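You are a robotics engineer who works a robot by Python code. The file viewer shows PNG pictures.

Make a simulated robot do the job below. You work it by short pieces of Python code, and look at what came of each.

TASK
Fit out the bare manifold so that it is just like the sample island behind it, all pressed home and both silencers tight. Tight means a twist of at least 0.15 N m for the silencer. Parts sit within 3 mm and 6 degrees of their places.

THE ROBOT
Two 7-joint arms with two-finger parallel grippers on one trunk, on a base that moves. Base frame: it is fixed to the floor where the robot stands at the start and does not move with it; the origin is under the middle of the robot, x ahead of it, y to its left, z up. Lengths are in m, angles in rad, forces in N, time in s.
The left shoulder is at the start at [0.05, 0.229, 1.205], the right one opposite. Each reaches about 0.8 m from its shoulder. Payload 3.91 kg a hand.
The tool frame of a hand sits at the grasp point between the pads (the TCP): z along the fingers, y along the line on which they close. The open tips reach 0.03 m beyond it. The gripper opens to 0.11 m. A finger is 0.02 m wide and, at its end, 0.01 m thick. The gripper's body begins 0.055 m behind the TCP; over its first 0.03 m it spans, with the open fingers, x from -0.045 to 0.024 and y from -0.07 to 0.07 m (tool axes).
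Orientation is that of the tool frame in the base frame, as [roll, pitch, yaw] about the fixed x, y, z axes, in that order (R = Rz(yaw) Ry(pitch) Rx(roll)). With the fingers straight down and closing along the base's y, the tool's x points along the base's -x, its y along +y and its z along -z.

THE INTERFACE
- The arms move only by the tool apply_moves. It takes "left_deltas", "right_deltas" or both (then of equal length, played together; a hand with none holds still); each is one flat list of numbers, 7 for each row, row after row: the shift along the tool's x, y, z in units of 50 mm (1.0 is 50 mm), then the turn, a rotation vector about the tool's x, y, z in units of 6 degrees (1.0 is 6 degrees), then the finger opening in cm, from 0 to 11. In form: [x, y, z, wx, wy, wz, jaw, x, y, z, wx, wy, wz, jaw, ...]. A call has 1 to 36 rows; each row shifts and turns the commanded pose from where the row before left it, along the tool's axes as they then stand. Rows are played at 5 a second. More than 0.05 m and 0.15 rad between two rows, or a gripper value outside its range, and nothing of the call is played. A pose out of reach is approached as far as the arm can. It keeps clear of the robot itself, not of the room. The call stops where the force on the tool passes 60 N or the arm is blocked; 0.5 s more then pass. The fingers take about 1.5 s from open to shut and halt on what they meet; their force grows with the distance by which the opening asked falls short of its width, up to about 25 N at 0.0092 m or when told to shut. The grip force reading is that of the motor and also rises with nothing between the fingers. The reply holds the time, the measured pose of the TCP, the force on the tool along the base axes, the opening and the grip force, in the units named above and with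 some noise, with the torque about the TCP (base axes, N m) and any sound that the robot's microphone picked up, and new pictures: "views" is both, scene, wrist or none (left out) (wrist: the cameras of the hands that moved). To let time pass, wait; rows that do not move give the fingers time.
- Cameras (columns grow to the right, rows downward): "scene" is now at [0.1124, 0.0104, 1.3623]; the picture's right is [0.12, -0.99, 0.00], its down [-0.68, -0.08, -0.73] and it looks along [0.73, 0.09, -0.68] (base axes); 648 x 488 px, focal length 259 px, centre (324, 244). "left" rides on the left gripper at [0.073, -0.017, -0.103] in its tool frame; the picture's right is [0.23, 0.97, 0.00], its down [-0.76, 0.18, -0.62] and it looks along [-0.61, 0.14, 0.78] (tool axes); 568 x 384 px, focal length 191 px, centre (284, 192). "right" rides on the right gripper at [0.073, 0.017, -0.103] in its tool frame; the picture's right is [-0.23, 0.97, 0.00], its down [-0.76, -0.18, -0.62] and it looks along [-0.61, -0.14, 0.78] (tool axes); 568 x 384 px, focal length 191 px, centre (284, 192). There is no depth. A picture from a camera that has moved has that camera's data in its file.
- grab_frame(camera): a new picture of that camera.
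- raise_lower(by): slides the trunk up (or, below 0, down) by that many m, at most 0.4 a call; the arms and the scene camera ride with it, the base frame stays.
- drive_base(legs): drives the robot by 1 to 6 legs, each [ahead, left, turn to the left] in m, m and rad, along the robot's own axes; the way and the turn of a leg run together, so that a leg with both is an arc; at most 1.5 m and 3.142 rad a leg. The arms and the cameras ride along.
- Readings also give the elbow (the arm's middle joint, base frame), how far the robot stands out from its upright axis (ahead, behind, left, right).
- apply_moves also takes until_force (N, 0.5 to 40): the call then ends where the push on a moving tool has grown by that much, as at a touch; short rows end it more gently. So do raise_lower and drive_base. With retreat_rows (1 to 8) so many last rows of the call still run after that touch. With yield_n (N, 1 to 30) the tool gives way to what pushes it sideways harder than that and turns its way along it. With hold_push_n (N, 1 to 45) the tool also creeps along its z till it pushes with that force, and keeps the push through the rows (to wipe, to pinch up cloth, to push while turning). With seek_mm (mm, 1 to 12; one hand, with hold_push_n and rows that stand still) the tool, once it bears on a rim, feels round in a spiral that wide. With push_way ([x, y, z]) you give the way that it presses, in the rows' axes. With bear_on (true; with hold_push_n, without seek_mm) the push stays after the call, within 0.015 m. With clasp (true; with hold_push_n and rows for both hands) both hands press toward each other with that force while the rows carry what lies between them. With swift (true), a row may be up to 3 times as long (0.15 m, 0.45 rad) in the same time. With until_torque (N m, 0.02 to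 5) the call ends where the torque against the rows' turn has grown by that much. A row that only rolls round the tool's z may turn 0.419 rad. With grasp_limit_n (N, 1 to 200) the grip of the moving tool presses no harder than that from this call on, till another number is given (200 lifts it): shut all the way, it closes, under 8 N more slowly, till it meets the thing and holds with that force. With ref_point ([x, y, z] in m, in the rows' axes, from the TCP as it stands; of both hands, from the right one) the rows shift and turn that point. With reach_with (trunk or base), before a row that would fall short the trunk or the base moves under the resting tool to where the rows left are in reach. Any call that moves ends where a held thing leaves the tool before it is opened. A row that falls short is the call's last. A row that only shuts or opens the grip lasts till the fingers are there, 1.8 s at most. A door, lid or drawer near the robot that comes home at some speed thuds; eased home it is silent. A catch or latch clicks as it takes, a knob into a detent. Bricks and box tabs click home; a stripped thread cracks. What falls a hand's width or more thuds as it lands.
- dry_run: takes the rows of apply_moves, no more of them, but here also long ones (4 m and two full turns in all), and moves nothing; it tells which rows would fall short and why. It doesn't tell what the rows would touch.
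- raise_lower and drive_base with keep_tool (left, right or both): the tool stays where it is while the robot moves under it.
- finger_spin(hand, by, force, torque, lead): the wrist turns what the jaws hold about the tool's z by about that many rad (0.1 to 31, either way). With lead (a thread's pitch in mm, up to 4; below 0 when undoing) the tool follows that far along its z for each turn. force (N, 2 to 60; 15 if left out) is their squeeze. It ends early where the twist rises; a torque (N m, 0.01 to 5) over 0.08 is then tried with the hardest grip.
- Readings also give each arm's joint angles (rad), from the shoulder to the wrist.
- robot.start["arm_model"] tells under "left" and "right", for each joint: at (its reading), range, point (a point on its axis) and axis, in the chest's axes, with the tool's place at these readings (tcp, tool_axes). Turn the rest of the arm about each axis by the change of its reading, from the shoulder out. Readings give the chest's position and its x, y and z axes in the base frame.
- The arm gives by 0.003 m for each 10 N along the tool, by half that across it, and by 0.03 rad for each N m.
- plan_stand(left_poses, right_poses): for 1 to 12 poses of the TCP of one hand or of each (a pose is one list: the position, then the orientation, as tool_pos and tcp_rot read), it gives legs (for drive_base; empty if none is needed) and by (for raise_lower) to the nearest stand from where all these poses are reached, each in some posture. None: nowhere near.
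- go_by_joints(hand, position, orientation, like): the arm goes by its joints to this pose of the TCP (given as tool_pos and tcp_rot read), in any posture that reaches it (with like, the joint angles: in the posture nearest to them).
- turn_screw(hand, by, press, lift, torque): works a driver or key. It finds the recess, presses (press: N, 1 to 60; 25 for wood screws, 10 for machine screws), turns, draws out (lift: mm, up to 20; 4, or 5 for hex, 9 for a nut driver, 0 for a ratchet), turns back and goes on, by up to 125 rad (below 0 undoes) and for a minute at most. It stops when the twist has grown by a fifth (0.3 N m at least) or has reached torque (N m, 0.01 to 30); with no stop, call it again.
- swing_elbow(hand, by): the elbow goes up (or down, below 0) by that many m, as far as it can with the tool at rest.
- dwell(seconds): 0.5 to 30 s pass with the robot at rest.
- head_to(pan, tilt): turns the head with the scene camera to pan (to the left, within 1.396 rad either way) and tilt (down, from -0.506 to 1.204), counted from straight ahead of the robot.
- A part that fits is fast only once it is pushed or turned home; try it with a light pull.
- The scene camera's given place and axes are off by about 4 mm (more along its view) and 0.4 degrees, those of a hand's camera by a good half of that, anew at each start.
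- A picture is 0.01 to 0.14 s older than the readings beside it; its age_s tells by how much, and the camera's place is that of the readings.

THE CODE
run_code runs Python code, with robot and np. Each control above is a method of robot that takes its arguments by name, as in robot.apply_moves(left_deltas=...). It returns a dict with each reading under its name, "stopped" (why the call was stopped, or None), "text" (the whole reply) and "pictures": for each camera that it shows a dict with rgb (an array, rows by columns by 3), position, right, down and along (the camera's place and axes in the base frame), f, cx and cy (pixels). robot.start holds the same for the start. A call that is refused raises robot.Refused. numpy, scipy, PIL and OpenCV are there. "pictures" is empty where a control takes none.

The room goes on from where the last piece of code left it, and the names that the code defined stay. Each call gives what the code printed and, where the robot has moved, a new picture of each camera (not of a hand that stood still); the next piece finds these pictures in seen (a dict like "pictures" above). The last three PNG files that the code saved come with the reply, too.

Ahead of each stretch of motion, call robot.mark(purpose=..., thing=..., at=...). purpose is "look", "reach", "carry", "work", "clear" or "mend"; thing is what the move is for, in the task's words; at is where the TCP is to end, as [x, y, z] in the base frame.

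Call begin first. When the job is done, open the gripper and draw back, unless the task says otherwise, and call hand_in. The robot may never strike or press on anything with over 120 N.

Request:
begin()

```text
The code runs in /workdir/runs/start0.
clock: 0.0
left_tool_pos: [0.3927, 0.1377, 1.1498]
left_tcp_rot: [3.142, 0.001, -3.139]
left_wrist_force: [0.6, -0.5, -0.6]
left_moment: [0.02, 0.0, 0.0]
left_opening: 0.11
left_finger_force: 0.1
left_joint angles: [1.972, 0.702, -1.604, 1.932, -1.204, 1.672, -1.895]
left_elbow: [0.2791, 0.4106, 1.3019]
right_tool_pos: [0.462, -0.2368, 1.1253]
right_tcp_rot: [3.14, 0.0, -3.14]
right_wrist_force: [-1.0, 0.8, 0.6]
right_moment: [0.0, -0.01, -0.03]
right_opening: 0.1097
right_finger_force: 0.1
right_joint angles: [1.588, 0.843, -1.243, 1.733, -1.501, 1.904, -2.236]
right_elbow: [0.2703, -0.4456, 1.217]
trunk travel left (down, up): [-0.425, 0.078]
robot x, y, heading: [0.0019, -0.0016, 0.005]
stands out: [0.509, 0.295, 0.472, 0.517]
chest position: [0.0004, 0.0006, 1.2045]
chest axes: [[1.0, 0.0, 0.0], [0.0, 1.0, 0.0], [0.0, 0.0, 1.0]]
head pan, tilt: [0.124, 0.75]
at 0 s; pictures: scene, right, left
```

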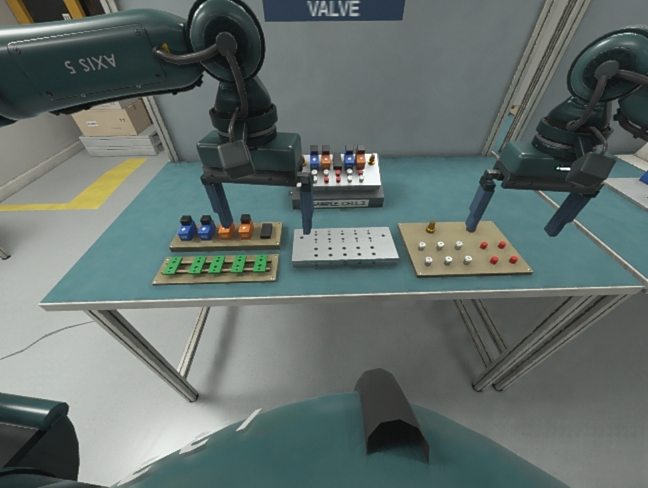

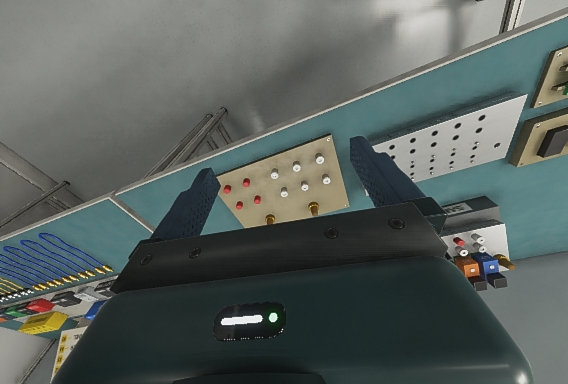

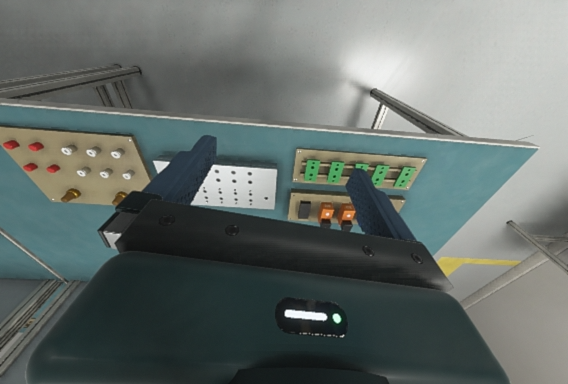

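```python
from PIL import Image
import cv2, os
print(os.getcwd())
print(robot.start.keys())
print(robot.start['text'])
P=robot.start['pictures']
for k,v in P.items():
    print(k,{a:(b if a!='rgb' else b.shape) for a,b in v.items()})
def crop(pic,box,s,name):
    im=Image.fromarray(pic['rgb'] if isinstance(pic,dict) else pic).crop(box)
    im=im.resize((im.width*s,im.height*s),Image.LANCZOS); im.save(name); return im
crop(P['scene'],(280,135,410,275),8,'a.png')
crop(P['scene'],(145,200,295,295),8,'b.png')
crop(P['scene'],(390,205,545,285),8,'c.png')
print(robot.start['arm_model'])
```

```text
/workdir/runs/start0
dict_keys(['stopped', 'text', 'clock', 'left_tool_pos', 'left_tcp_rot', 'left_wrist_force', 'left_moment', 'left_opening', 'left_finger_force', 'left_joint angles', 'left_elbow', 'right_tool_pos', 'right_tcp_rot', 'right_wrist_force', 'right_moment', 'right_opening', 'right_finger_force', 'right_joint angles', 'right_elbow', 'trunk travel left (down, up)', 'robot x, y, heading', 'stands out', 'chest position', 'chest axes', 'head pan, tilt', 'pictures', 'arm_model'])
clock: 0.0
left_tool_pos: [0.3927, 0.1377, 1.1498]
left_tcp_rot: [3.142, 0.001, -3.139]
left_wrist_force: [0.6, -0.5, -0.6]
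left_moment: [0.02, 0.0, 0.0]
left_opening: 0.11
left_finger_force: 0.1
left_joint angles: [1.972, 0.702, -1.604, 1.932, -1.204, 1.672, -1.895]
left_elbow: [0.2791, 0.4106, 1.3019]
right_tool_pos: [0.462, -0.2368, 1.1253]
right_tcp_rot: [3.14, 0.0, -3.14]
right_wrist_force: [-1.0, 0.8, 0.6]
right_moment: [0.0, -0.01, -0.03]
right_opening: 0.1097
right_finger_force: 0.1
right_joint angles: [1.588, 0.843, -1.243, 1.733, -1.501, 1.904, -2.236]
right_elbow: [0.2703, -0.4456, 1.217]
trunk travel left (down, up): [-0.425, 0.078]
robot x, y, heading: [0.0019, -0.0016, 0.005]
stands out: [0.509, 0.295, 0.472, 0.517]
chest position: [0.0004, 0.0006, 1.2045]
chest axes: [[1.0, 0.0, 0.0], [0.0, 1.0, 0.0], [0.0, 0.0, 1.0]]
head pan, tilt: [0.124, 0.75]
scene {'position': array([0.1124, 0.0104, 1.3623]), 'right': array([ 0.1244, -0.9922,  0.    ]), 'down': array([-0.6767, -0.0848, -0.7314]), 'along': array([ 0.7257,  0.091 , -0.682 ]), 'f': 258.8, 'cx': 324.0, 'cy': 244.0, 'age_s': 0.046, 'rgb': (488, 648, 3)}
right {'position': array([ 0.3897, -0.2212,  1.229 ]), 'right': array([ 0.228 ,  0.9737, -0.0012]), 'down': array([ 0.762 , -0.1778,  0.6227]), 'along': array([ 0.606 , -0.1429, -0.7825]), 'f': 191.0, 'cx': 284.0, 'cy': 192.0, 'age_s': 0.043, 'rgb': (384, 568, 3)}
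left {'position': array([0.3193, 0.1198, 1.2531]), 'right': array([-2.283e-01,  9.736e-01, -8.000e-04]), 'down': array([0.7604, 0.1789, 0.6243]), 'along': array([ 0.6079,  0.142 , -0.7812]), 'f': 191.0, 'cx': 284.0, 'cy': 192.0, 'age_s': 0.052, 'rgb': (384, 568, 3)}
{'left': {'at': [1.9724, 0.70145, -1.60413, 1.93243, -1.20375, 1.67168, -1.8956], 'range': [[-1.15192, 2.96706], [-0.40143, 2.56563], [-2.56563, 2.56563], [0.03491, 2.51327], [-2.86234, 2.86234], [-2.00713, 2.00713], [-3.00197, 3.00197]], 'point': [[0.05, 0.1646, 0.0], [0.05, 0.229, 0.0], [0.1154, 0.289, 0.0278], [0.2801, 0.4138, 0.097], [0.3281, 0.33, 0.1139], [0.3931, 0.1377, 0.1346], [0.3932, 0.1377, 0.0796]], 'axis': [[0.0, -1.0, 0.0], [-0.3909, 0.0, 0.9204], [-0.7031, -0.6453, -0.2986], [0.3709, 0.0254, -0.9283], [-0.3187, 0.9424, -0.1015], [0.9473, 0.3204, 0.0008], [-0.001, 0.0005, 1.0]], 'slides': [False, False, False, False, False, False, False], 'tcp': [0.3933, 0.1376, -0.0554], 'tool_axes': [[-1.0, -0.0014, -0.001], [-0.0014, 1.0, -0.0005], [0.001, -0.0005, -1.0]]}, 'right': {'at': [1.58825, 0.84247, -1.24285, 1.73329, -1.50116, 1.90485, -2.23646], 'range': [[-1.15192, 2.96706], [-0.40143, 2.56563], [-2.56563, 2.56563], [0.03491, 2.51327], [-2.86234, 2.86234], [-2.00713, 2.00713], [-3.00197, 3.00197]], 'point': [[0.05, -0.1646, 0.0], [0.05, -0.229, 0.0], [0.1119, -0.2984, 0.0011], [0.2703, -0.4478, 0.0103], [0.3418, -0.3892, 0.0431], [0.4609, -0.2377, 0.11], [0.4609, -0.2377, 0.055]], 'axis': [[0.0, -1.0, 0.0], [0.0174, 0.0, -0.9998], [0.6655, -0.7463, 0.0116], [-0.2568, -0.2143, 0.9424], [0.584, 0.7425, 0.328], [-0.786, 0.6182, 0.0002], [-0.0001, 0.0003, -1.0]], 'slides': [False, False, False, False, False, False, False], 'tcp': [0.4609, -0.2377, -0.08], 'tool_axes': [[-1.0, 0.0008, 0.0001], [0.0008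, 1.0, 0.0003], [-0.0001, 0.0003, -1.0]]}}
at 0 s; pictures: a.png, b.png, c.png
```

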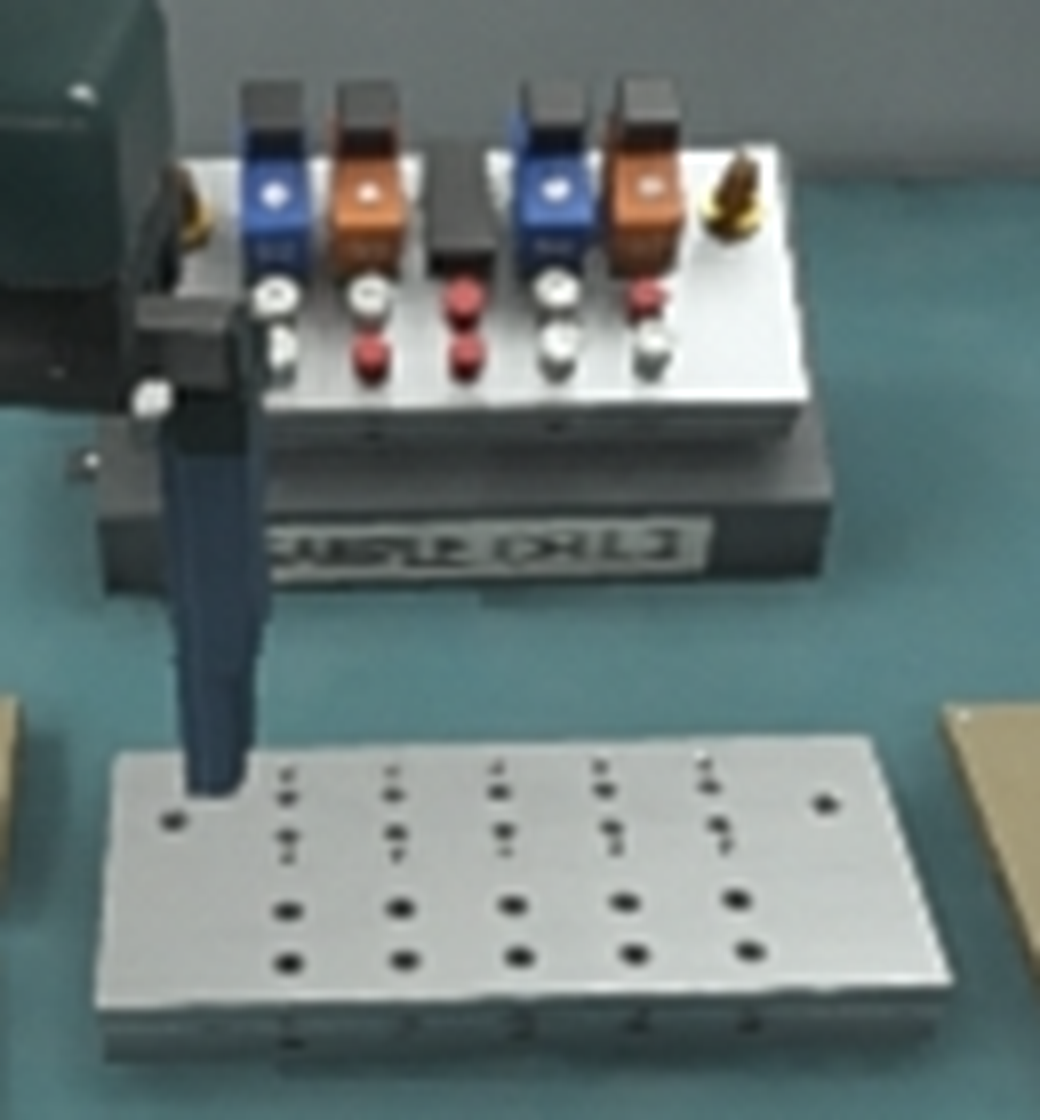

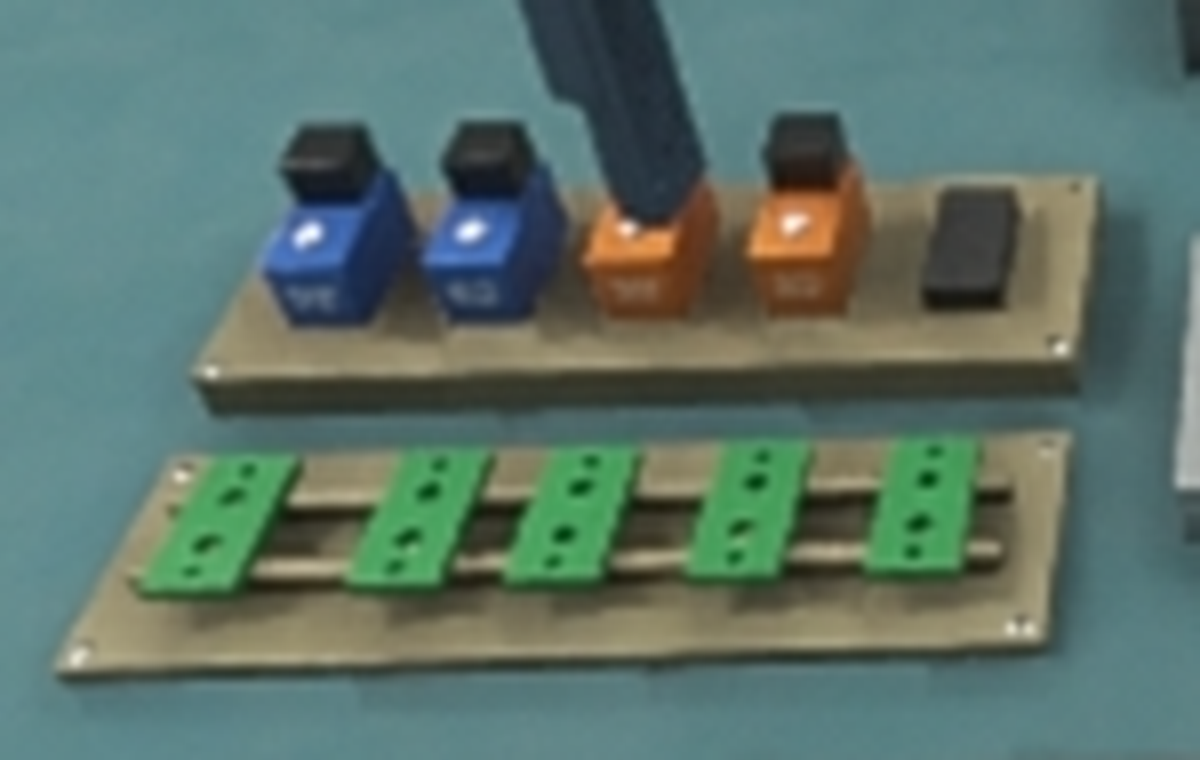

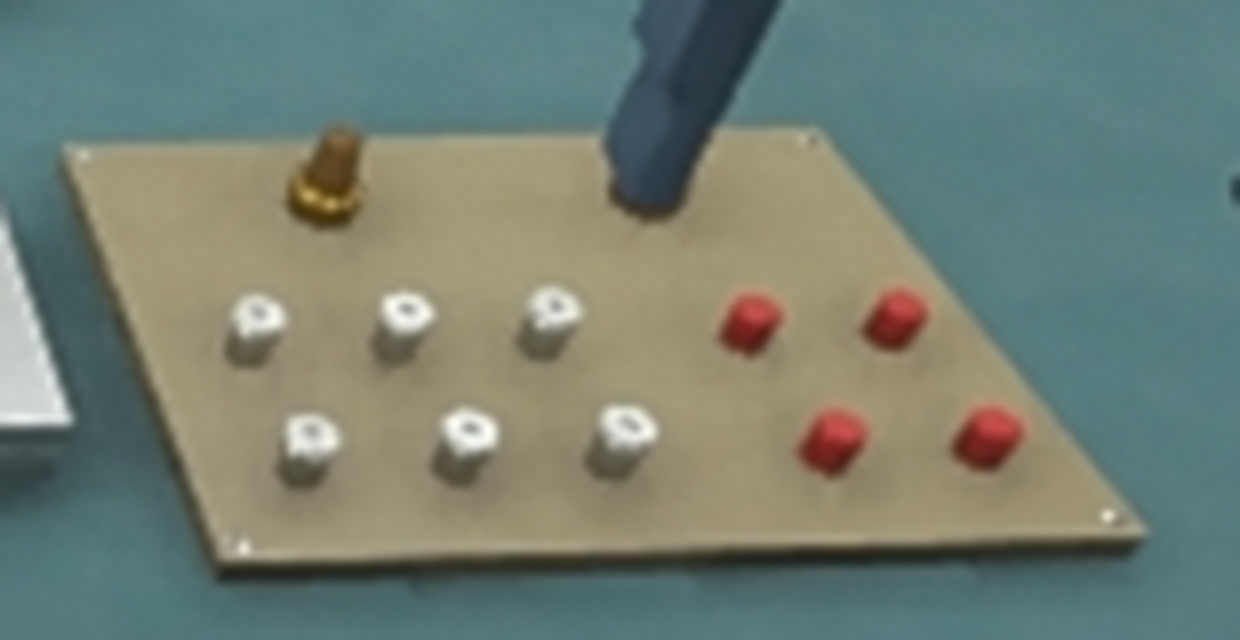

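```python
import time
def grab(cam,n=6):
    ps=[robot.grab_frame(camera=cam)['pictures'][cam] for i in range(n)]
    p=dict(ps[-1]); 
    p['rgbf']=np.mean([q['rgb'].astype(float) for q in ps],0); p['rgb']=np.clip(p['rgbf']+.5,0,255).astype(np.uint8)
    for k in ['position','right','down','along']:
        p[k]=np.mean([q[k] for q in ps],0)
    p['sd']=np.std([q['position'] for q in ps],0)
    return p
t=time.time()
S0=grab('scene'); L0=grab('left'); R0=grab('right')
print(time.time()-t, S0['sd'],L0['sd'],R0['sd'])
r=robot.grab_frame(camera='scene'); print(r['text'])
crop(R0,(200,80,568,300),4,'a.png')
crop(L0,(0,110,440,240),4,'b.png')
crop(S0,(280,135,410,275),8,'c.png')
```

```text
4.183955430984497 [1.38777878e-17 0.00000000e+00 0.00000000e+00] [0. 0. 0.] [0.00000000e+00 2.77555756e-17 0.00000000e+00]
taken
at 0 s; pictures: a.png, b.png, c.png
```

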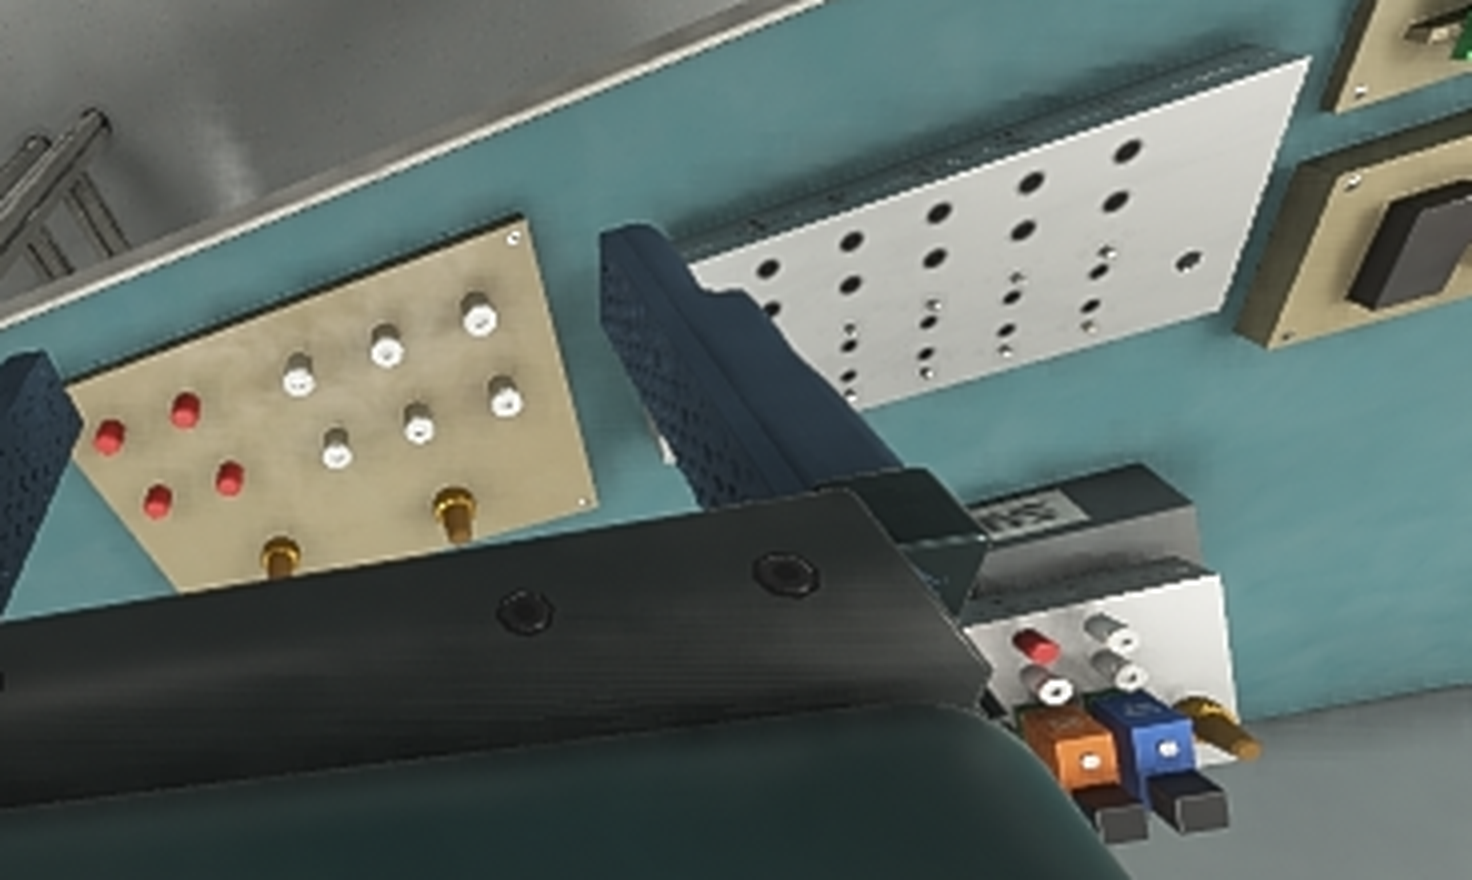

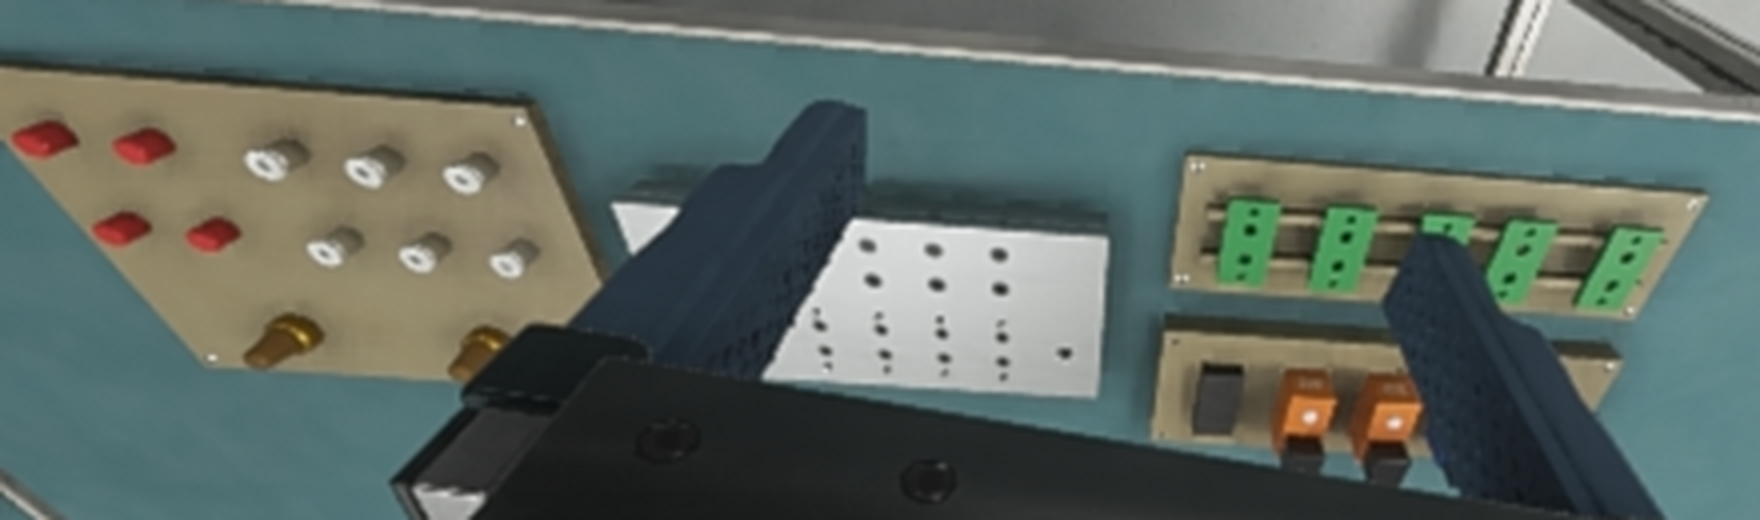

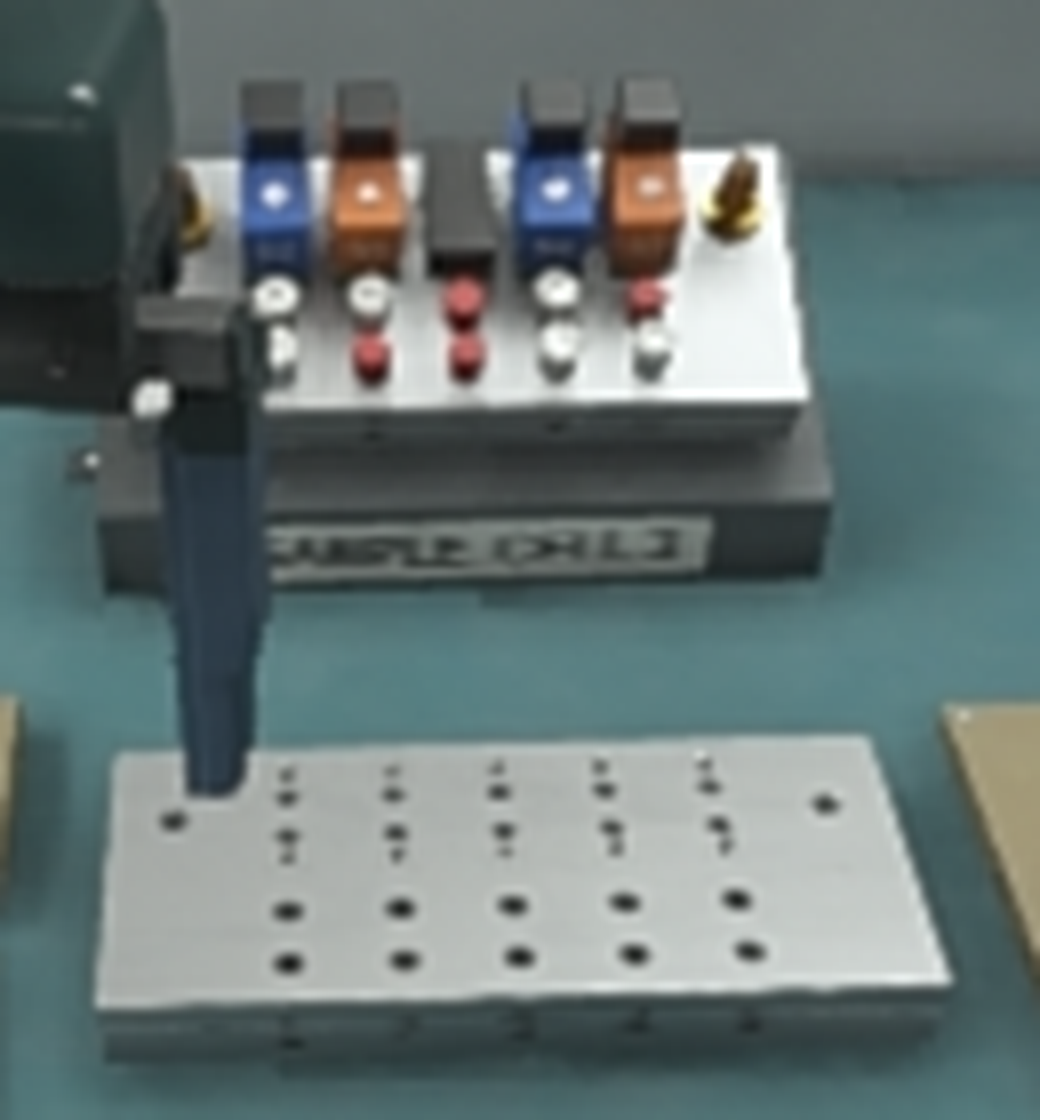

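```python
from scipy.optimize import least_squares
from scipy.spatial.transform import Rotation as Rot
from scipy import ndimage as ndi
from PIL import ImageDraw
np.set_printoptions(precision=4,suppress=True,linewidth=150)
OFF=0.5  # pixel index -> continuous coordinate
def ray(p,u,v):
    d=p['along']+p['right']*(u-p['cx'])/p['f']+p['down']*(v-p['cy'])/p['f']; return d/np.linalg.norm(d)
def proj(p,X):
    d=np.asarray(X,float)-p['position']; z=d@p['along']
    return np.stack([p['cx']+p['f']*(d@p['right'])/z,p['cy']+p['f']*(d@p['down'])/z],-1)
def onz(p,u,v,z):
    d=ray(p,u,v); return p['position']+d*(z-p['position'][2])/d[2]
def tri(obs):
    A=np.zeros((3,3));b=np.zeros(3)
    for p,u,v in obs:
        d=ray(p,u,v);M=np.eye(3)-np.outer(d,d);A+=M;b+=M@p['position']
    X=np.linalg.solve(A,b)
    return X,[np.round(proj(p,X)-[u,v],2) for p,u,v in obs]
def dark(p,u,v,r=3,sign=1,ch=None):
    g=(p['rgbf'] if 'rgbf' in p else p['rgb'].astype(float)); g=g.mean(2) if ch is None else g[...,ch]
    for it in range(3):
        x0=int(u-r-1);y0=int(v-r-1);n=int(2*r+4)
        yy,xx=np.mgrid[y0:y0+n,x0:x0+n]; w=g[y0:y0+n,x0:x0+n]
        rr=np.hypot(xx+.5-u,yy+.5-v)
        bg=np.median(w[(rr>r-.8)&(rr<r+1)])
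        d=sign*(bg-w); d=np.clip(d-0.15*d[rr<r].max(),0,None)*(rr<r)
        u=(d*(xx+.5)).sum()/d.sum(); v=(d*(yy+.5)).sum()/d.sum()
    return np.array([u,v])
sc=lambda x,y:(280+x/8,135+y/8)
rc=lambda x,y:(200+x/4,80+y/4)
lc=lambda x,y:(x/4,110+y/4)
obsS={('A',0):sc(289,963),('A',1):sc(404,960),('A',2):sc(519,957),('A',3):sc(635,954),('A',4):sc(750,951),
('B',0):sc(288,911),('B',1):sc(400,908),('B',2):sc(513,905),('B',3):sc(625,902),('B',4):sc(737,899),('S',0):sc(174,821),('S',1):sc(825,804)}
obsR={('A',0):rc(1127,151),('A',1):rc(1031,182),('A',2):rc(939,212),('A',3):rc(851,241),('A',4):rc(768,268),
('B',0):rc(1115,201),('B',1):rc(1023,230),('B',2):rc(935,258),('B',3):rc(850,284),('S',0):rc(1188,261)}
obsL={('A',0):lc(999,254),('A',1):lc(933,250),('A',2):lc(868,246),('B',0):lc(1000,289),('B',1):lc(937,285),('B',2):lc(873,281),('S',0):lc(1065,353)}
for o,p in((obsS,S0),(obsR,R0),(obsL,L0)):
    for k in o: o[k]=dark(p,*o[k],r=4 if p is R0 else 3.2)
for k in obsS:
    ob=[(p,*o[k]) for o,p in((obsS,S0),(obsR,R0),(obsL,L0)) if k in o]
    if len(ob)>1: print(k,*tri(ob), tri(ob[1:])[0] if len(ob)==3 else '')
```

```text
('A', 0) [0.5748 0.0939 0.8826] [array([-1.91,  0.43]), array([-0.58,  0.27]), array([-1.91,  0.2 ])] [0.5761 0.0979 0.8789]
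('A', 1) [0.5804 0.0567 0.8827] [array([-1.92,  0.5 ]), array([-0.61,  0.31]), array([-1.93,  0.24])] [0.5817 0.0605 0.879 ]
('A', 2) [0.5863 0.0197 0.8826] [array([-1.85,  0.64]), array([-0.57,  0.31]), array([-1.9 ,  0.36])] [0.5875 0.023  0.8789]
('A', 3) [ 0.5867 -0.0213  0.8909] [array([-0.01,  0.  ]), array([ 0.02, -0.03])] 
('A', 4) [ 0.5918 -0.058   0.8918] [array([0.  , 0.03]), array([ 0.04, -0.  ])] 
('B', 0) [0.5989 0.0976 0.8826] [array([-1.82,  0.4 ]), array([-0.54,  0.26]), array([-1.79,  0.18])] [0.6004 0.1015 0.8789]
('B', 1) [0.6045 0.0605 0.8826] [array([-1.8 ,  0.49]), array([-0.55,  0.31]), array([-1.78,  0.22])] [0.6059 0.0641 0.8791]
('B', 2) [0.6104 0.0234 0.8826] [array([-1.76,  0.59]), array([-0.54,  0.32]), array([-1.77,  0.31])] [0.6117 0.0266 0.879 ]
('B', 3) [ 0.6103 -0.0176  0.8908] [array([0.01, 0.06]), array([0.07, 0.03])] 
('S', 0) [0.6398 0.1439 0.882 ] [array([-1.68,  0.27]), array([-0.42,  0.24]), array([-1.61,  0.05])] [0.6418 0.1482 0.8784]
at 0 s; pictures: none, as the robot has not moved
```

```python
sb=lambda x,y:(145+x/8,200+y/8)
scc=lambda x,y:(390+x/8,205+y/8)
zt=0.888
for n,uv in dict(FL=sc(97,1008),FR=sc(952,983),BL=sc(115,755),BR=sc(868,737)).items(): print('man',n,onz(S0,*uv,zt))
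for n,uv in dict(p1=sc(288,857),h1=sc(288,836),h2=sc(288,797),p2=sc(288,775)).items(): print('st0',n,onz(S0,*uv,zt))
for k in obsS: print(k,onz(S0,*obsS[k],zt))
print('fit tray corners')
print(tri([(S0,*scc(243,546)),(R0,*rc(513,238)),(L0,*lc(519,121))]))
print(tri([(S0,*scc(84,155)),(R0,*rc(582,502))]))
print('fittings top')
for a,b,c in [((311,432),(480,319),(463,176)),((470,428),(387,351),(365,171)),((630,426),(298,382),(266,164)),((259,314),(507,402),(509,262)),((407,310),(419,429),(418,257)),((556,306),(337,455),(327,252))]:
    print(tri([(S0,*scc(*a)),(R0,*rc(*b))])[0], tri([(S0,*scc(*a)),(R0,*rc(*b)),(L0,*lc(*c))])[0])
print('gaskets')
for a,b in [((918,523),(1250,230)),((928,480),(1245,260)),((740,528),(1346,237)),((756,482),(1337,267)),((207,544),(1628,259)),((232,496),(1612,287))]:
    print(tri([(S0,*sb(*a)),(L0,*lc(*b))]))
print('valve btn',tri([(S0,*sb(793,223)),(L0,*lc(1310,416))]))
print('table edge',onz(S0,40,304,0.855),onz(S0,644,287,0.855))
down=[np.pi,0,np.pi]
Lp=[[0.55,0.37,0.91]+down,[0.55,0.18,0.91]+down,[0.66,0.40,0.93]+down,[0.65,-0.05,0.92]+down,[0.65,0.11,0.92]+down]
Rp=[[0.58,-0.40,0.90]+down,[0.68,-0.35,0.90]+down,[0.58,0.10,0.92]+down,[0.645,0.145,0.93]+down]
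print(robot.plan_stand(left_poses=Lp,right_poses=Rp)['text'])
```

```text
man FL [0.545  0.1453 0.888 ]
man FR [ 0.5895 -0.1218  0.888 ]
man BL [0.6674 0.1654 0.888 ]
man BR [ 0.7112 -0.1023  0.888 ]
st0 p1 [0.6218 0.0961 0.888 ]
st0 h1 [0.6323 0.0977 0.888 ]
st0 h2 [0.6524 0.1007 0.888 ]
st0 p2 [0.6642 0.1024 0.888 ]
('A', 0) [0.5717 0.0883 0.888 ]
('A', 1) [0.5776 0.0516 0.888 ]
('A', 2) [0.5839 0.0151 0.888 ]
('A', 3) [ 0.5896 -0.0215  0.888 ]
('A', 4) [ 0.5958 -0.0585  0.888 ]
('B', 0) [0.5955 0.0921 0.888 ]
('B', 1) [0.6015 0.0555 0.888 ]
('B', 2) [0.6075 0.0189 0.888 ]
('B', 3) [ 0.6135 -0.0178  0.888 ]
('B', 4) [ 0.6195 -0.0545  0.888 ]
('S', 0) [0.6348 0.1379 0.888 ]
('S', 1) [ 0.6716 -0.0856  0.888 ]
fit tray corners
(array([ 0.5638, -0.172 ,  0.8613]), [array([-2.36,  1.08]), array([-0.69,  0.52]), array([-2.68,  0.48])])
(array([ 0.7478, -0.1436,  0.8707]), [array([0.18, 0.63]), array([0.44, 0.64])])
fittings top
[ 0.5866 -0.1939  0.8949] [ 0.5937 -0.194   0.8823]
[ 0.5923 -0.242   0.8974] [ 0.6017 -0.2441  0.8826]
[ 0.5989 -0.2906  0.8985] [ 0.6103 -0.2954  0.8815]
[ 0.6396 -0.1857  0.8951] [ 0.6494 -0.1857  0.8814]
[ 0.6461 -0.2342  0.8962] [ 0.6574 -0.2362  0.8814]
[ 0.651  -0.2815  0.8994] [ 0.6653 -0.2863  0.8817]
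gaskets
(array([0.5301, 0.2316, 0.875 ]), [array([-1.85,  0.34]), array([-2.  ,  0.26])])
(array([0.5548, 0.2373, 0.868 ]), [array([-1.85,  0.36]), array([-1.98,  0.28])])
(array([0.5186, 0.2847, 0.8794]), [array([-1.88, -0.04]), array([-2.01, -0.12])])
(array([0.5409, 0.2889, 0.8764]), [array([-1.93, -0.04]), array([-2.05, -0.12])])
(array([0.4895, 0.4429, 0.8859]), [array([-1.94, -1.05]), array([-2.14, -1.14])])
(array([0.5079, 0.4444, 0.8878]), [array([-1.83, -1.03]), array([-2.01, -1.13])])
valve btn (array([0.6353, 0.3037, 0.9056]), [array([-1.61,  0.02]), array([-1.7 , -0.07])])
table edge [0.3699 0.7015 0.855 ] [ 0.5967 -0.7156  0.855 ]
legs: [[0.3, 0.0, 0.0]]
by: 0.0
at 0 s; pictures: scene
```

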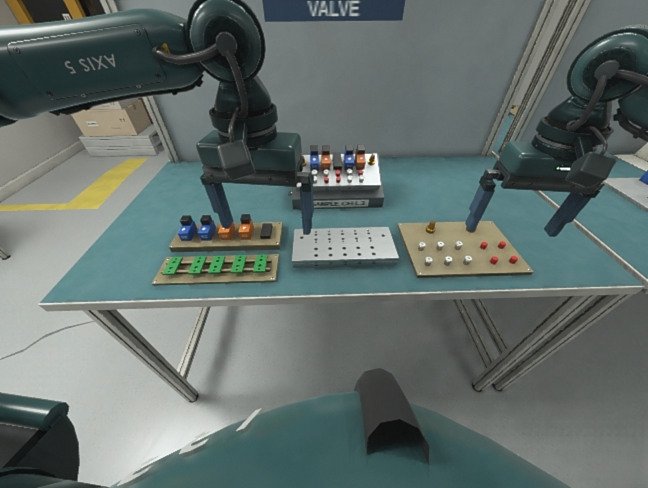

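```python
AM=robot.start['arm_model']
def fk(h,q,full=False):
    m=AM[h]; R=np.eye(3); t=np.zeros(3); pts=[]; ax=[]
    for i in range(7):
        a=np.array(m['axis'][i]);a=a/np.linalg.norm(a);p=np.array(m['point'][i])
        pts.append(R@p+t); ax.append(R@a)
        Ri=Rot.from_rotvec(a*(q[i]-m['at'][i])).as_matrix()
        t=R@(p-Ri@p)+t; R=R@Ri
    X=R@np.array(m['tcp'])+t; T=R@np.array(m['tool_axes']).T
    return (X,T,np.array(pts),np.array(ax)) if full else (X,T)
def Rdown(yaw): return Rot.from_euler('xyz',[np.pi,0,np.pi+yaw]).as_matrix()
def ik(h,X,T,q0=None):
    rg=np.array(AM[h]['range']); mid=rg.mean(1); hw=(rg[:,1]-rg[:,0])/2
    q0=np.array(AM[h]['at']) if q0 is None else q0
    def f(q):
        x,t=fk(h,q); return np.r_[(x-X)*300,Rot.from_matrix(t@T.T).as_rotvec()*100,((q-mid)/hw)**4]
    s=least_squares(f,np.clip(q0,rg[:,0]+1e-3,rg[:,1]-1e-3),bounds=(rg[:,0],rg[:,1]),max_nfev=60)
    return s.x,np.linalg.norm(s.fun[:3])/300,np.min(hw-abs(s.x-mid))
for D,H in [(0.45,1.2045),(0.40,1.2045),(0.36,1.2045),(0.40,1.13),(0.40,1.27)]:
    print('D',D,'H',H)
    for h,a,b,z,yaw in [('left',-0.055,0.44,0.90,0),('left',-0.055,0.22,0.90,0),('left',0.06,0.44,0.93,0),('left',0.03,-0.076,0.92,0),('left',0.03,-0.076,1.0,0),('left',0.03,-0.076,0.94,-np.pi/2),('left',0.06,0.44,0.94,-np.pi/2),('right',-0.07,-0.42,0.90,0),('right',-0.045,0.076,0.92,0),('right',0.03,0.114,0.93,0),('right',0.03,0.114,1.0,0)]:
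        q,e,m=ik(h,np.array([D+a,b,z-H]),Rdown(yaw))
        print('  ',h,a,b,z,round(yaw,2),np.round(q,2),'err %.4f margin %.2f'%(e,m))
```

```text
D 0.45 H 1.2045
   left -0.055 0.44 0.9 0 [ 1.18  1.39 -1.49  1.76 -1.7   1.29 -2.75] err 0.0000 margin 0.25
   left -0.055 0.22 0.9 0 [ 1.36  0.95 -1.7   2.   -1.81  1.35 -2.06] err 0.0000 margin 0.51
   left 0.06 0.44 0.93 0 [ 1.42  1.05 -1.62  1.28 -1.59  1.38 -2.91] err 0.0000 margin 0.09
   left 0.03 -0.076 0.92 0 [ 1.45 -0.05 -1.72  1.14 -1.62  1.39 -1.94] err 0.0000 margin 0.35
   left 0.03 -0.076 1.0 0 [ 1.65 -0.04 -1.74  1.19 -1.44  1.44 -1.92] err 0.0000 margin 0.36
   left 0.03 -0.076 0.94 -1.57 [ 1.72 -0.02 -2.    1.55 -1.57  1.12 -3.  ] err 0.0552 margin 0.00
   left 0.06 0.44 0.94 -1.57 [ 1.86  0.88 -2.57  1.92 -2.29  0.82 -3.  ] err 0.1424 margin 0.00
   right -0.07 -0.42 0.9 0 [ 1.15  1.41 -1.47  1.85 -1.73  1.29 -2.67] err 0.0000 margin 0.33
   right -0.045 0.076 0.92 0 [ 1.47  0.02 -1.76  1.48 -1.65  1.37 -1.66] err 0.0000 margin 0.42
   right 0.03 0.114 0.93 0 [ 1.44 -0.18 -1.68  0.98 -1.63  1.43 -1.96] err 0.0000 margin 0.22
   right 0.03 0.114 1.0 0 [ 1.62 -0.17 -1.7   1.03 -1.46  1.48 -1.95] err 0.0000 margin 0.23
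D 0.4 H 1.2045
   left -0.055 0.44 0.9 0 [ 0.87  1.53 -1.23  1.93 -1.73  1.24 -2.72] err 0.0000 margin 0.28
   left -0.055 0.22 0.9 0 [ 1.31  1.03 -1.69  2.18 -1.89  1.37 -1.95] err 0.0000 margin 0.33
   left 0.06 0.44 0.93 0 [ 1.39  1.21 -1.6   1.52 -1.62  1.37 -2.82] err 0.0000 margin 0.18
   left 0.03 -0.076 0.92 0 [ 1.47  0.   -1.75  1.38 -1.64  1.38 -1.75] err 0.0000 margin 0.40
   left 0.03 -0.076 1.0 0 [ 1.68  0.01 -1.75  1.43 -1.43  1.41 -1.75] err 0.0000 margin 0.41
   left 0.03 -0.076 0.94 -1.57 [ 1.69 -0.01 -1.94  1.62 -1.57  1.19 -3.  ] err 0.0362 margin 0.00
   left 0.06 0.44 0.94 -1.57 [ 1.89  0.92 -2.57  2.06 -2.26  0.93 -3.  ] err 0.1456 margin 0.00
   right -0.07 -0.42 0.9 0 [ 0.75  1.55 -1.13  2.02 -1.76  1.24 -2.64] err 0.0000 margin 0.36
   right -0.045 0.076 0.92 0 [ 1.48  0.03 -1.78  1.66 -1.68  1.37 -1.49] err 0.0000 margin 0.43
   right 0.03 0.114 0.93 0 [ 1.46 -0.12 -1.72  1.25 -1.63  1.41 -1.76] err 0.0000 margin 0.28
   right 0.03 0.114 1.0 0 [ 1.65 -0.11 -1.72  1.29 -1.45  1.44 -1.76] err 0.0000 margin 0.29
D 0.36 H 1.2045
   left -0.055 0.44 0.9 0 [-0.06  1.76 -0.48  2.05 -1.65  1.   -2.68] err 0.0000 margin 0.33
   left -0.055 0.22 0.9 0 [ 1.25  1.09 -1.68  2.32 -1.95  1.39 -1.87] err 0.0000 margin 0.19
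   left 0.06 0.44 0.93 0 [ 1.33  1.34 -1.55  1.69 -1.65  1.37 -2.78] err 0.0000 margin 0.22
   left 0.03 -0.076 0.92 0 [ 1.48  0.02 -1.77  1.54 -1.66  1.37 -1.61] err 0.0000 margin 0.42
   left 0.03 -0.076 1.0 0 [ 1.7   0.03 -1.76  1.58 -1.44  1.39 -1.61] err 0.0000 margin 0.43
   left 0.03 -0.076 0.94 -1.57 [ 1.65  0.   -1.89  1.67 -1.57  1.24 -3.  ] err 0.0204 margin 0.00
   left 0.06 0.44 0.94 -1.57 [ 1.9   0.96 -2.57  2.17 -2.24  1.02 -3.  ] err 0.1477 margin 0.00
   right -0.07 -0.42 0.9 0 [-0.22  1.88 -0.41  2.14 -1.65  0.87 -2.57] err 0.0000 margin 0.37
   right -0.045 0.076 0.92 0 [ 1.48  0.02 -1.8   1.78 -1.71  1.37 -1.35] err 0.0000 margin 0.42
   right 0.03 0.114 0.93 0 [ 1.47 -0.09 -1.74  1.41 -1.64  1.4  -1.62] err 0.0000 margin 0.31
   right 0.03 0.114 1.0 0 [ 1.68 -0.09 -1.73  1.45 -1.45  1.42 -1.62] err 0.0000 margin 0.31
D 0.4 H 1.13
   left -0.055 0.44 0.9 0 [-0.11  1.77 -0.17  1.99 -1.5   1.24 -2.74] err 0.0000 margin 0.26
   left -0.055 0.22 0.9 0 [ 1.58  1.06 -1.73  2.26 -1.66  1.45 -1.94] err 0.0000 margin 0.26
   left 0.06 0.44 0.93 0 [ 1.62  1.24 -1.67  1.56 -1.55  1.52 -2.82] err 0.0000 margin 0.18
   left 0.03 -0.076 0.92 0 [ 1.67  0.01 -1.75  1.43 -1.45  1.41 -1.75] err 0.0000 margin 0.41
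   left 0.03 -0.076 1.0 0 [ 1.88  0.01 -1.75  1.41 -1.24  1.45 -1.79] err 0.0000 margin 0.41
   left 0.03 -0.076 0.94 -1.57 [ 1.66  0.05 -1.68  1.65 -1.57  1.46 -3.  ] err 0.0411 margin 0.00
   left 0.06 0.44 0.94 -1.57 [ 2.12  0.9  -2.57  2.21 -2.06  1.08 -3.  ] err 0.1689 margin 0.00
   right -0.07 -0.42 0.9 0 [-0.04  1.8  -0.25  2.09 -1.5   1.21 -2.66] err 0.0000 margin 0.34
   right -0.045 0.076 0.92 0 [ 1.7   0.03 -1.76  1.7  -1.46  1.37 -1.49] err 0.0000 margin 0.43
   right 0.03 0.114 0.93 0 [ 1.67 -0.11 -1.72  1.29 -1.43  1.44 -1.76] err 0.0000 margin 0.29
   right 0.03 0.114 1.0 0 [ 1.85 -0.12 -1.73  1.27 -1.25  1.48 -1.8 ] err 0.0000 margin 0.29
D 0.4 H 1.27
   left -0.055 0.44 0.9 0 [ 0.91  1.44 -1.45  1.82 -1.8   1.08 -2.7 ] err 0.0000 margin 0.30
   left -0.055 0.22 0.9 0 [ 1.11  0.98 -1.68  2.07 -2.04  1.28 -1.97] err 0.0000 margin 0.44
   left 0.06 0.44 0.93 0 [ 1.24  1.16 -1.6   1.44 -1.66  1.23 -2.84] err 0.0000 margin 0.16
   left 0.03 -0.076 0.92 0 [ 1.3  -0.02 -1.74  1.28 -1.79  1.34 -1.79] err 0.0000 margin 0.38
   left 0.03 -0.076 1.0 0 [ 1.51  0.   -1.75  1.39 -1.6   1.38 -1.75] err 0.0000 margin 0.41
   left 0.03 -0.076 0.94 -1.57 [ 1.66 -0.09 -2.14  1.54 -1.57  0.99 -3.  ] err 0.0331 margin 0.00
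   left 0.06 0.44 0.94 -1.57 [ 1.68  0.95 -2.57  1.87 -2.46  0.71 -3.  ] err 0.1205 margin 0.00
   right -0.07 -0.42 0.9 0 [ 0.86  1.46 -1.42  1.92 -1.86  1.08 -2.62] err 0.0000 margin 0.39
   right -0.045 0.076 0.92 0 [ 1.29  0.02 -1.79  1.57 -1.85  1.35 -1.53] err 0.0000 margin 0.42
   right 0.03 0.114 0.93 0 [ 1.29 -0.14 -1.71  1.15 -1.79  1.37 -1.81] err 0.0000 margin 0.26
   right 0.03 0.114 1.0 0 [ 1.48 -0.12 -1.72  1.25 -1.62  1.41 -1.76] err 0.0000 margin 0.28
at 0 s; pictures: none, as the robot has not moved
```

```python
LOG=[]
robot.mark(purpose='reach',thing='manifold and its parts',at=[0.59,0.155,1.15])
r=robot.drive_base(legs=[[0.217,-0.060,0.158]])
print(r['text']); LOG.append(r)
S1=grab('scene',3); L1=grab('left',3); R1=grab('right',3)
```

```text
clock: 2.0
left_tool_pos: [0.5867, 0.1572, 1.1504]
left_tcp_rot: [-3.139, -0.001, -2.982]
left_wrist_force: [1.1, -0.1, 0.1]
left_moment: [-0.01, 0.03, 0.03]
left_opening: 0.11
left_finger_force: 0.1
left_joint angles: [1.972, 0.702, -1.604, 1.932, -1.204, 1.672, -1.895]
left_elbow: [0.4293, 0.4122, 1.3023]
right_tool_pos: [0.7118, -0.2015, 1.1244]
right_tcp_rot: [-3.14, 0.0, -2.983]
right_wrist_force: [0.4, 0.9, -0.1]
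right_moment: [-0.03, 0.06, 0.03]
right_opening: 0.1097
right_finger_force: 0.0
right_joint angles: [1.588, 0.843, -1.243, 1.733, -1.501, 1.904, -2.236]
right_elbow: [0.5596, -0.4398, 1.2142]
trunk travel left (down, up): [-0.425, 0.078]
robot x, y, heading: [0.2197, -0.0399, 0.161]
stands out: [0.509, 0.295, 0.472, 0.518]
chest position: [0.2202, -0.0411, 1.2048]
chest axes: [[0.9873, 0.1586, -0.0004], [-0.1586, 0.9873, 0.0002], [0.0005, -0.0002, 1.0]]
head pan, tilt: [0.124, 0.75]
at 2 s; pictures: scene, right, left
```

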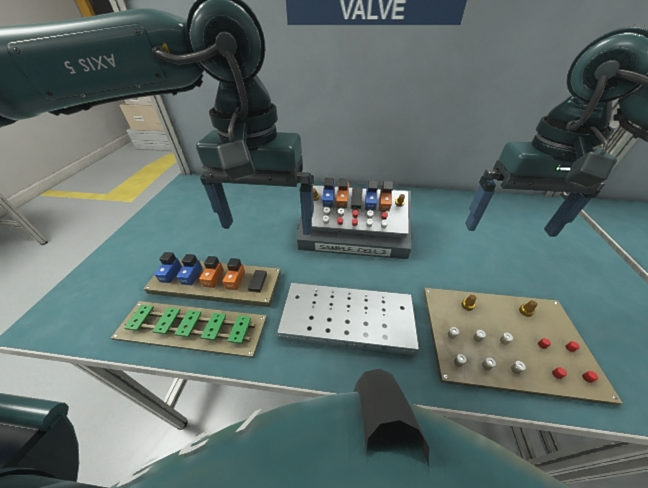

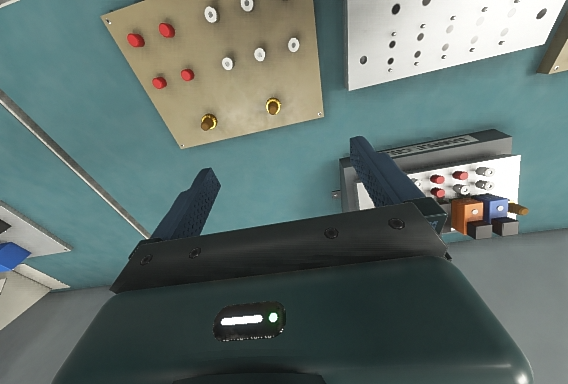

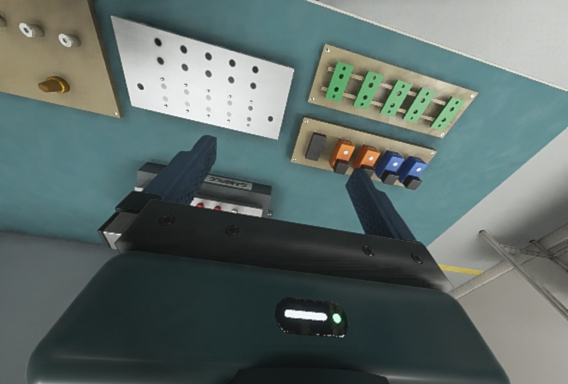

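```python
crop(S1,(290,170,420,265),10,'a.png')
crop(S1,(270,275,430,365),9,'b.png')
crop(S1,(105,245,290,365),8,'c.png')
```

```text
at 2 s; pictures: a.png, b.png, c.png
```

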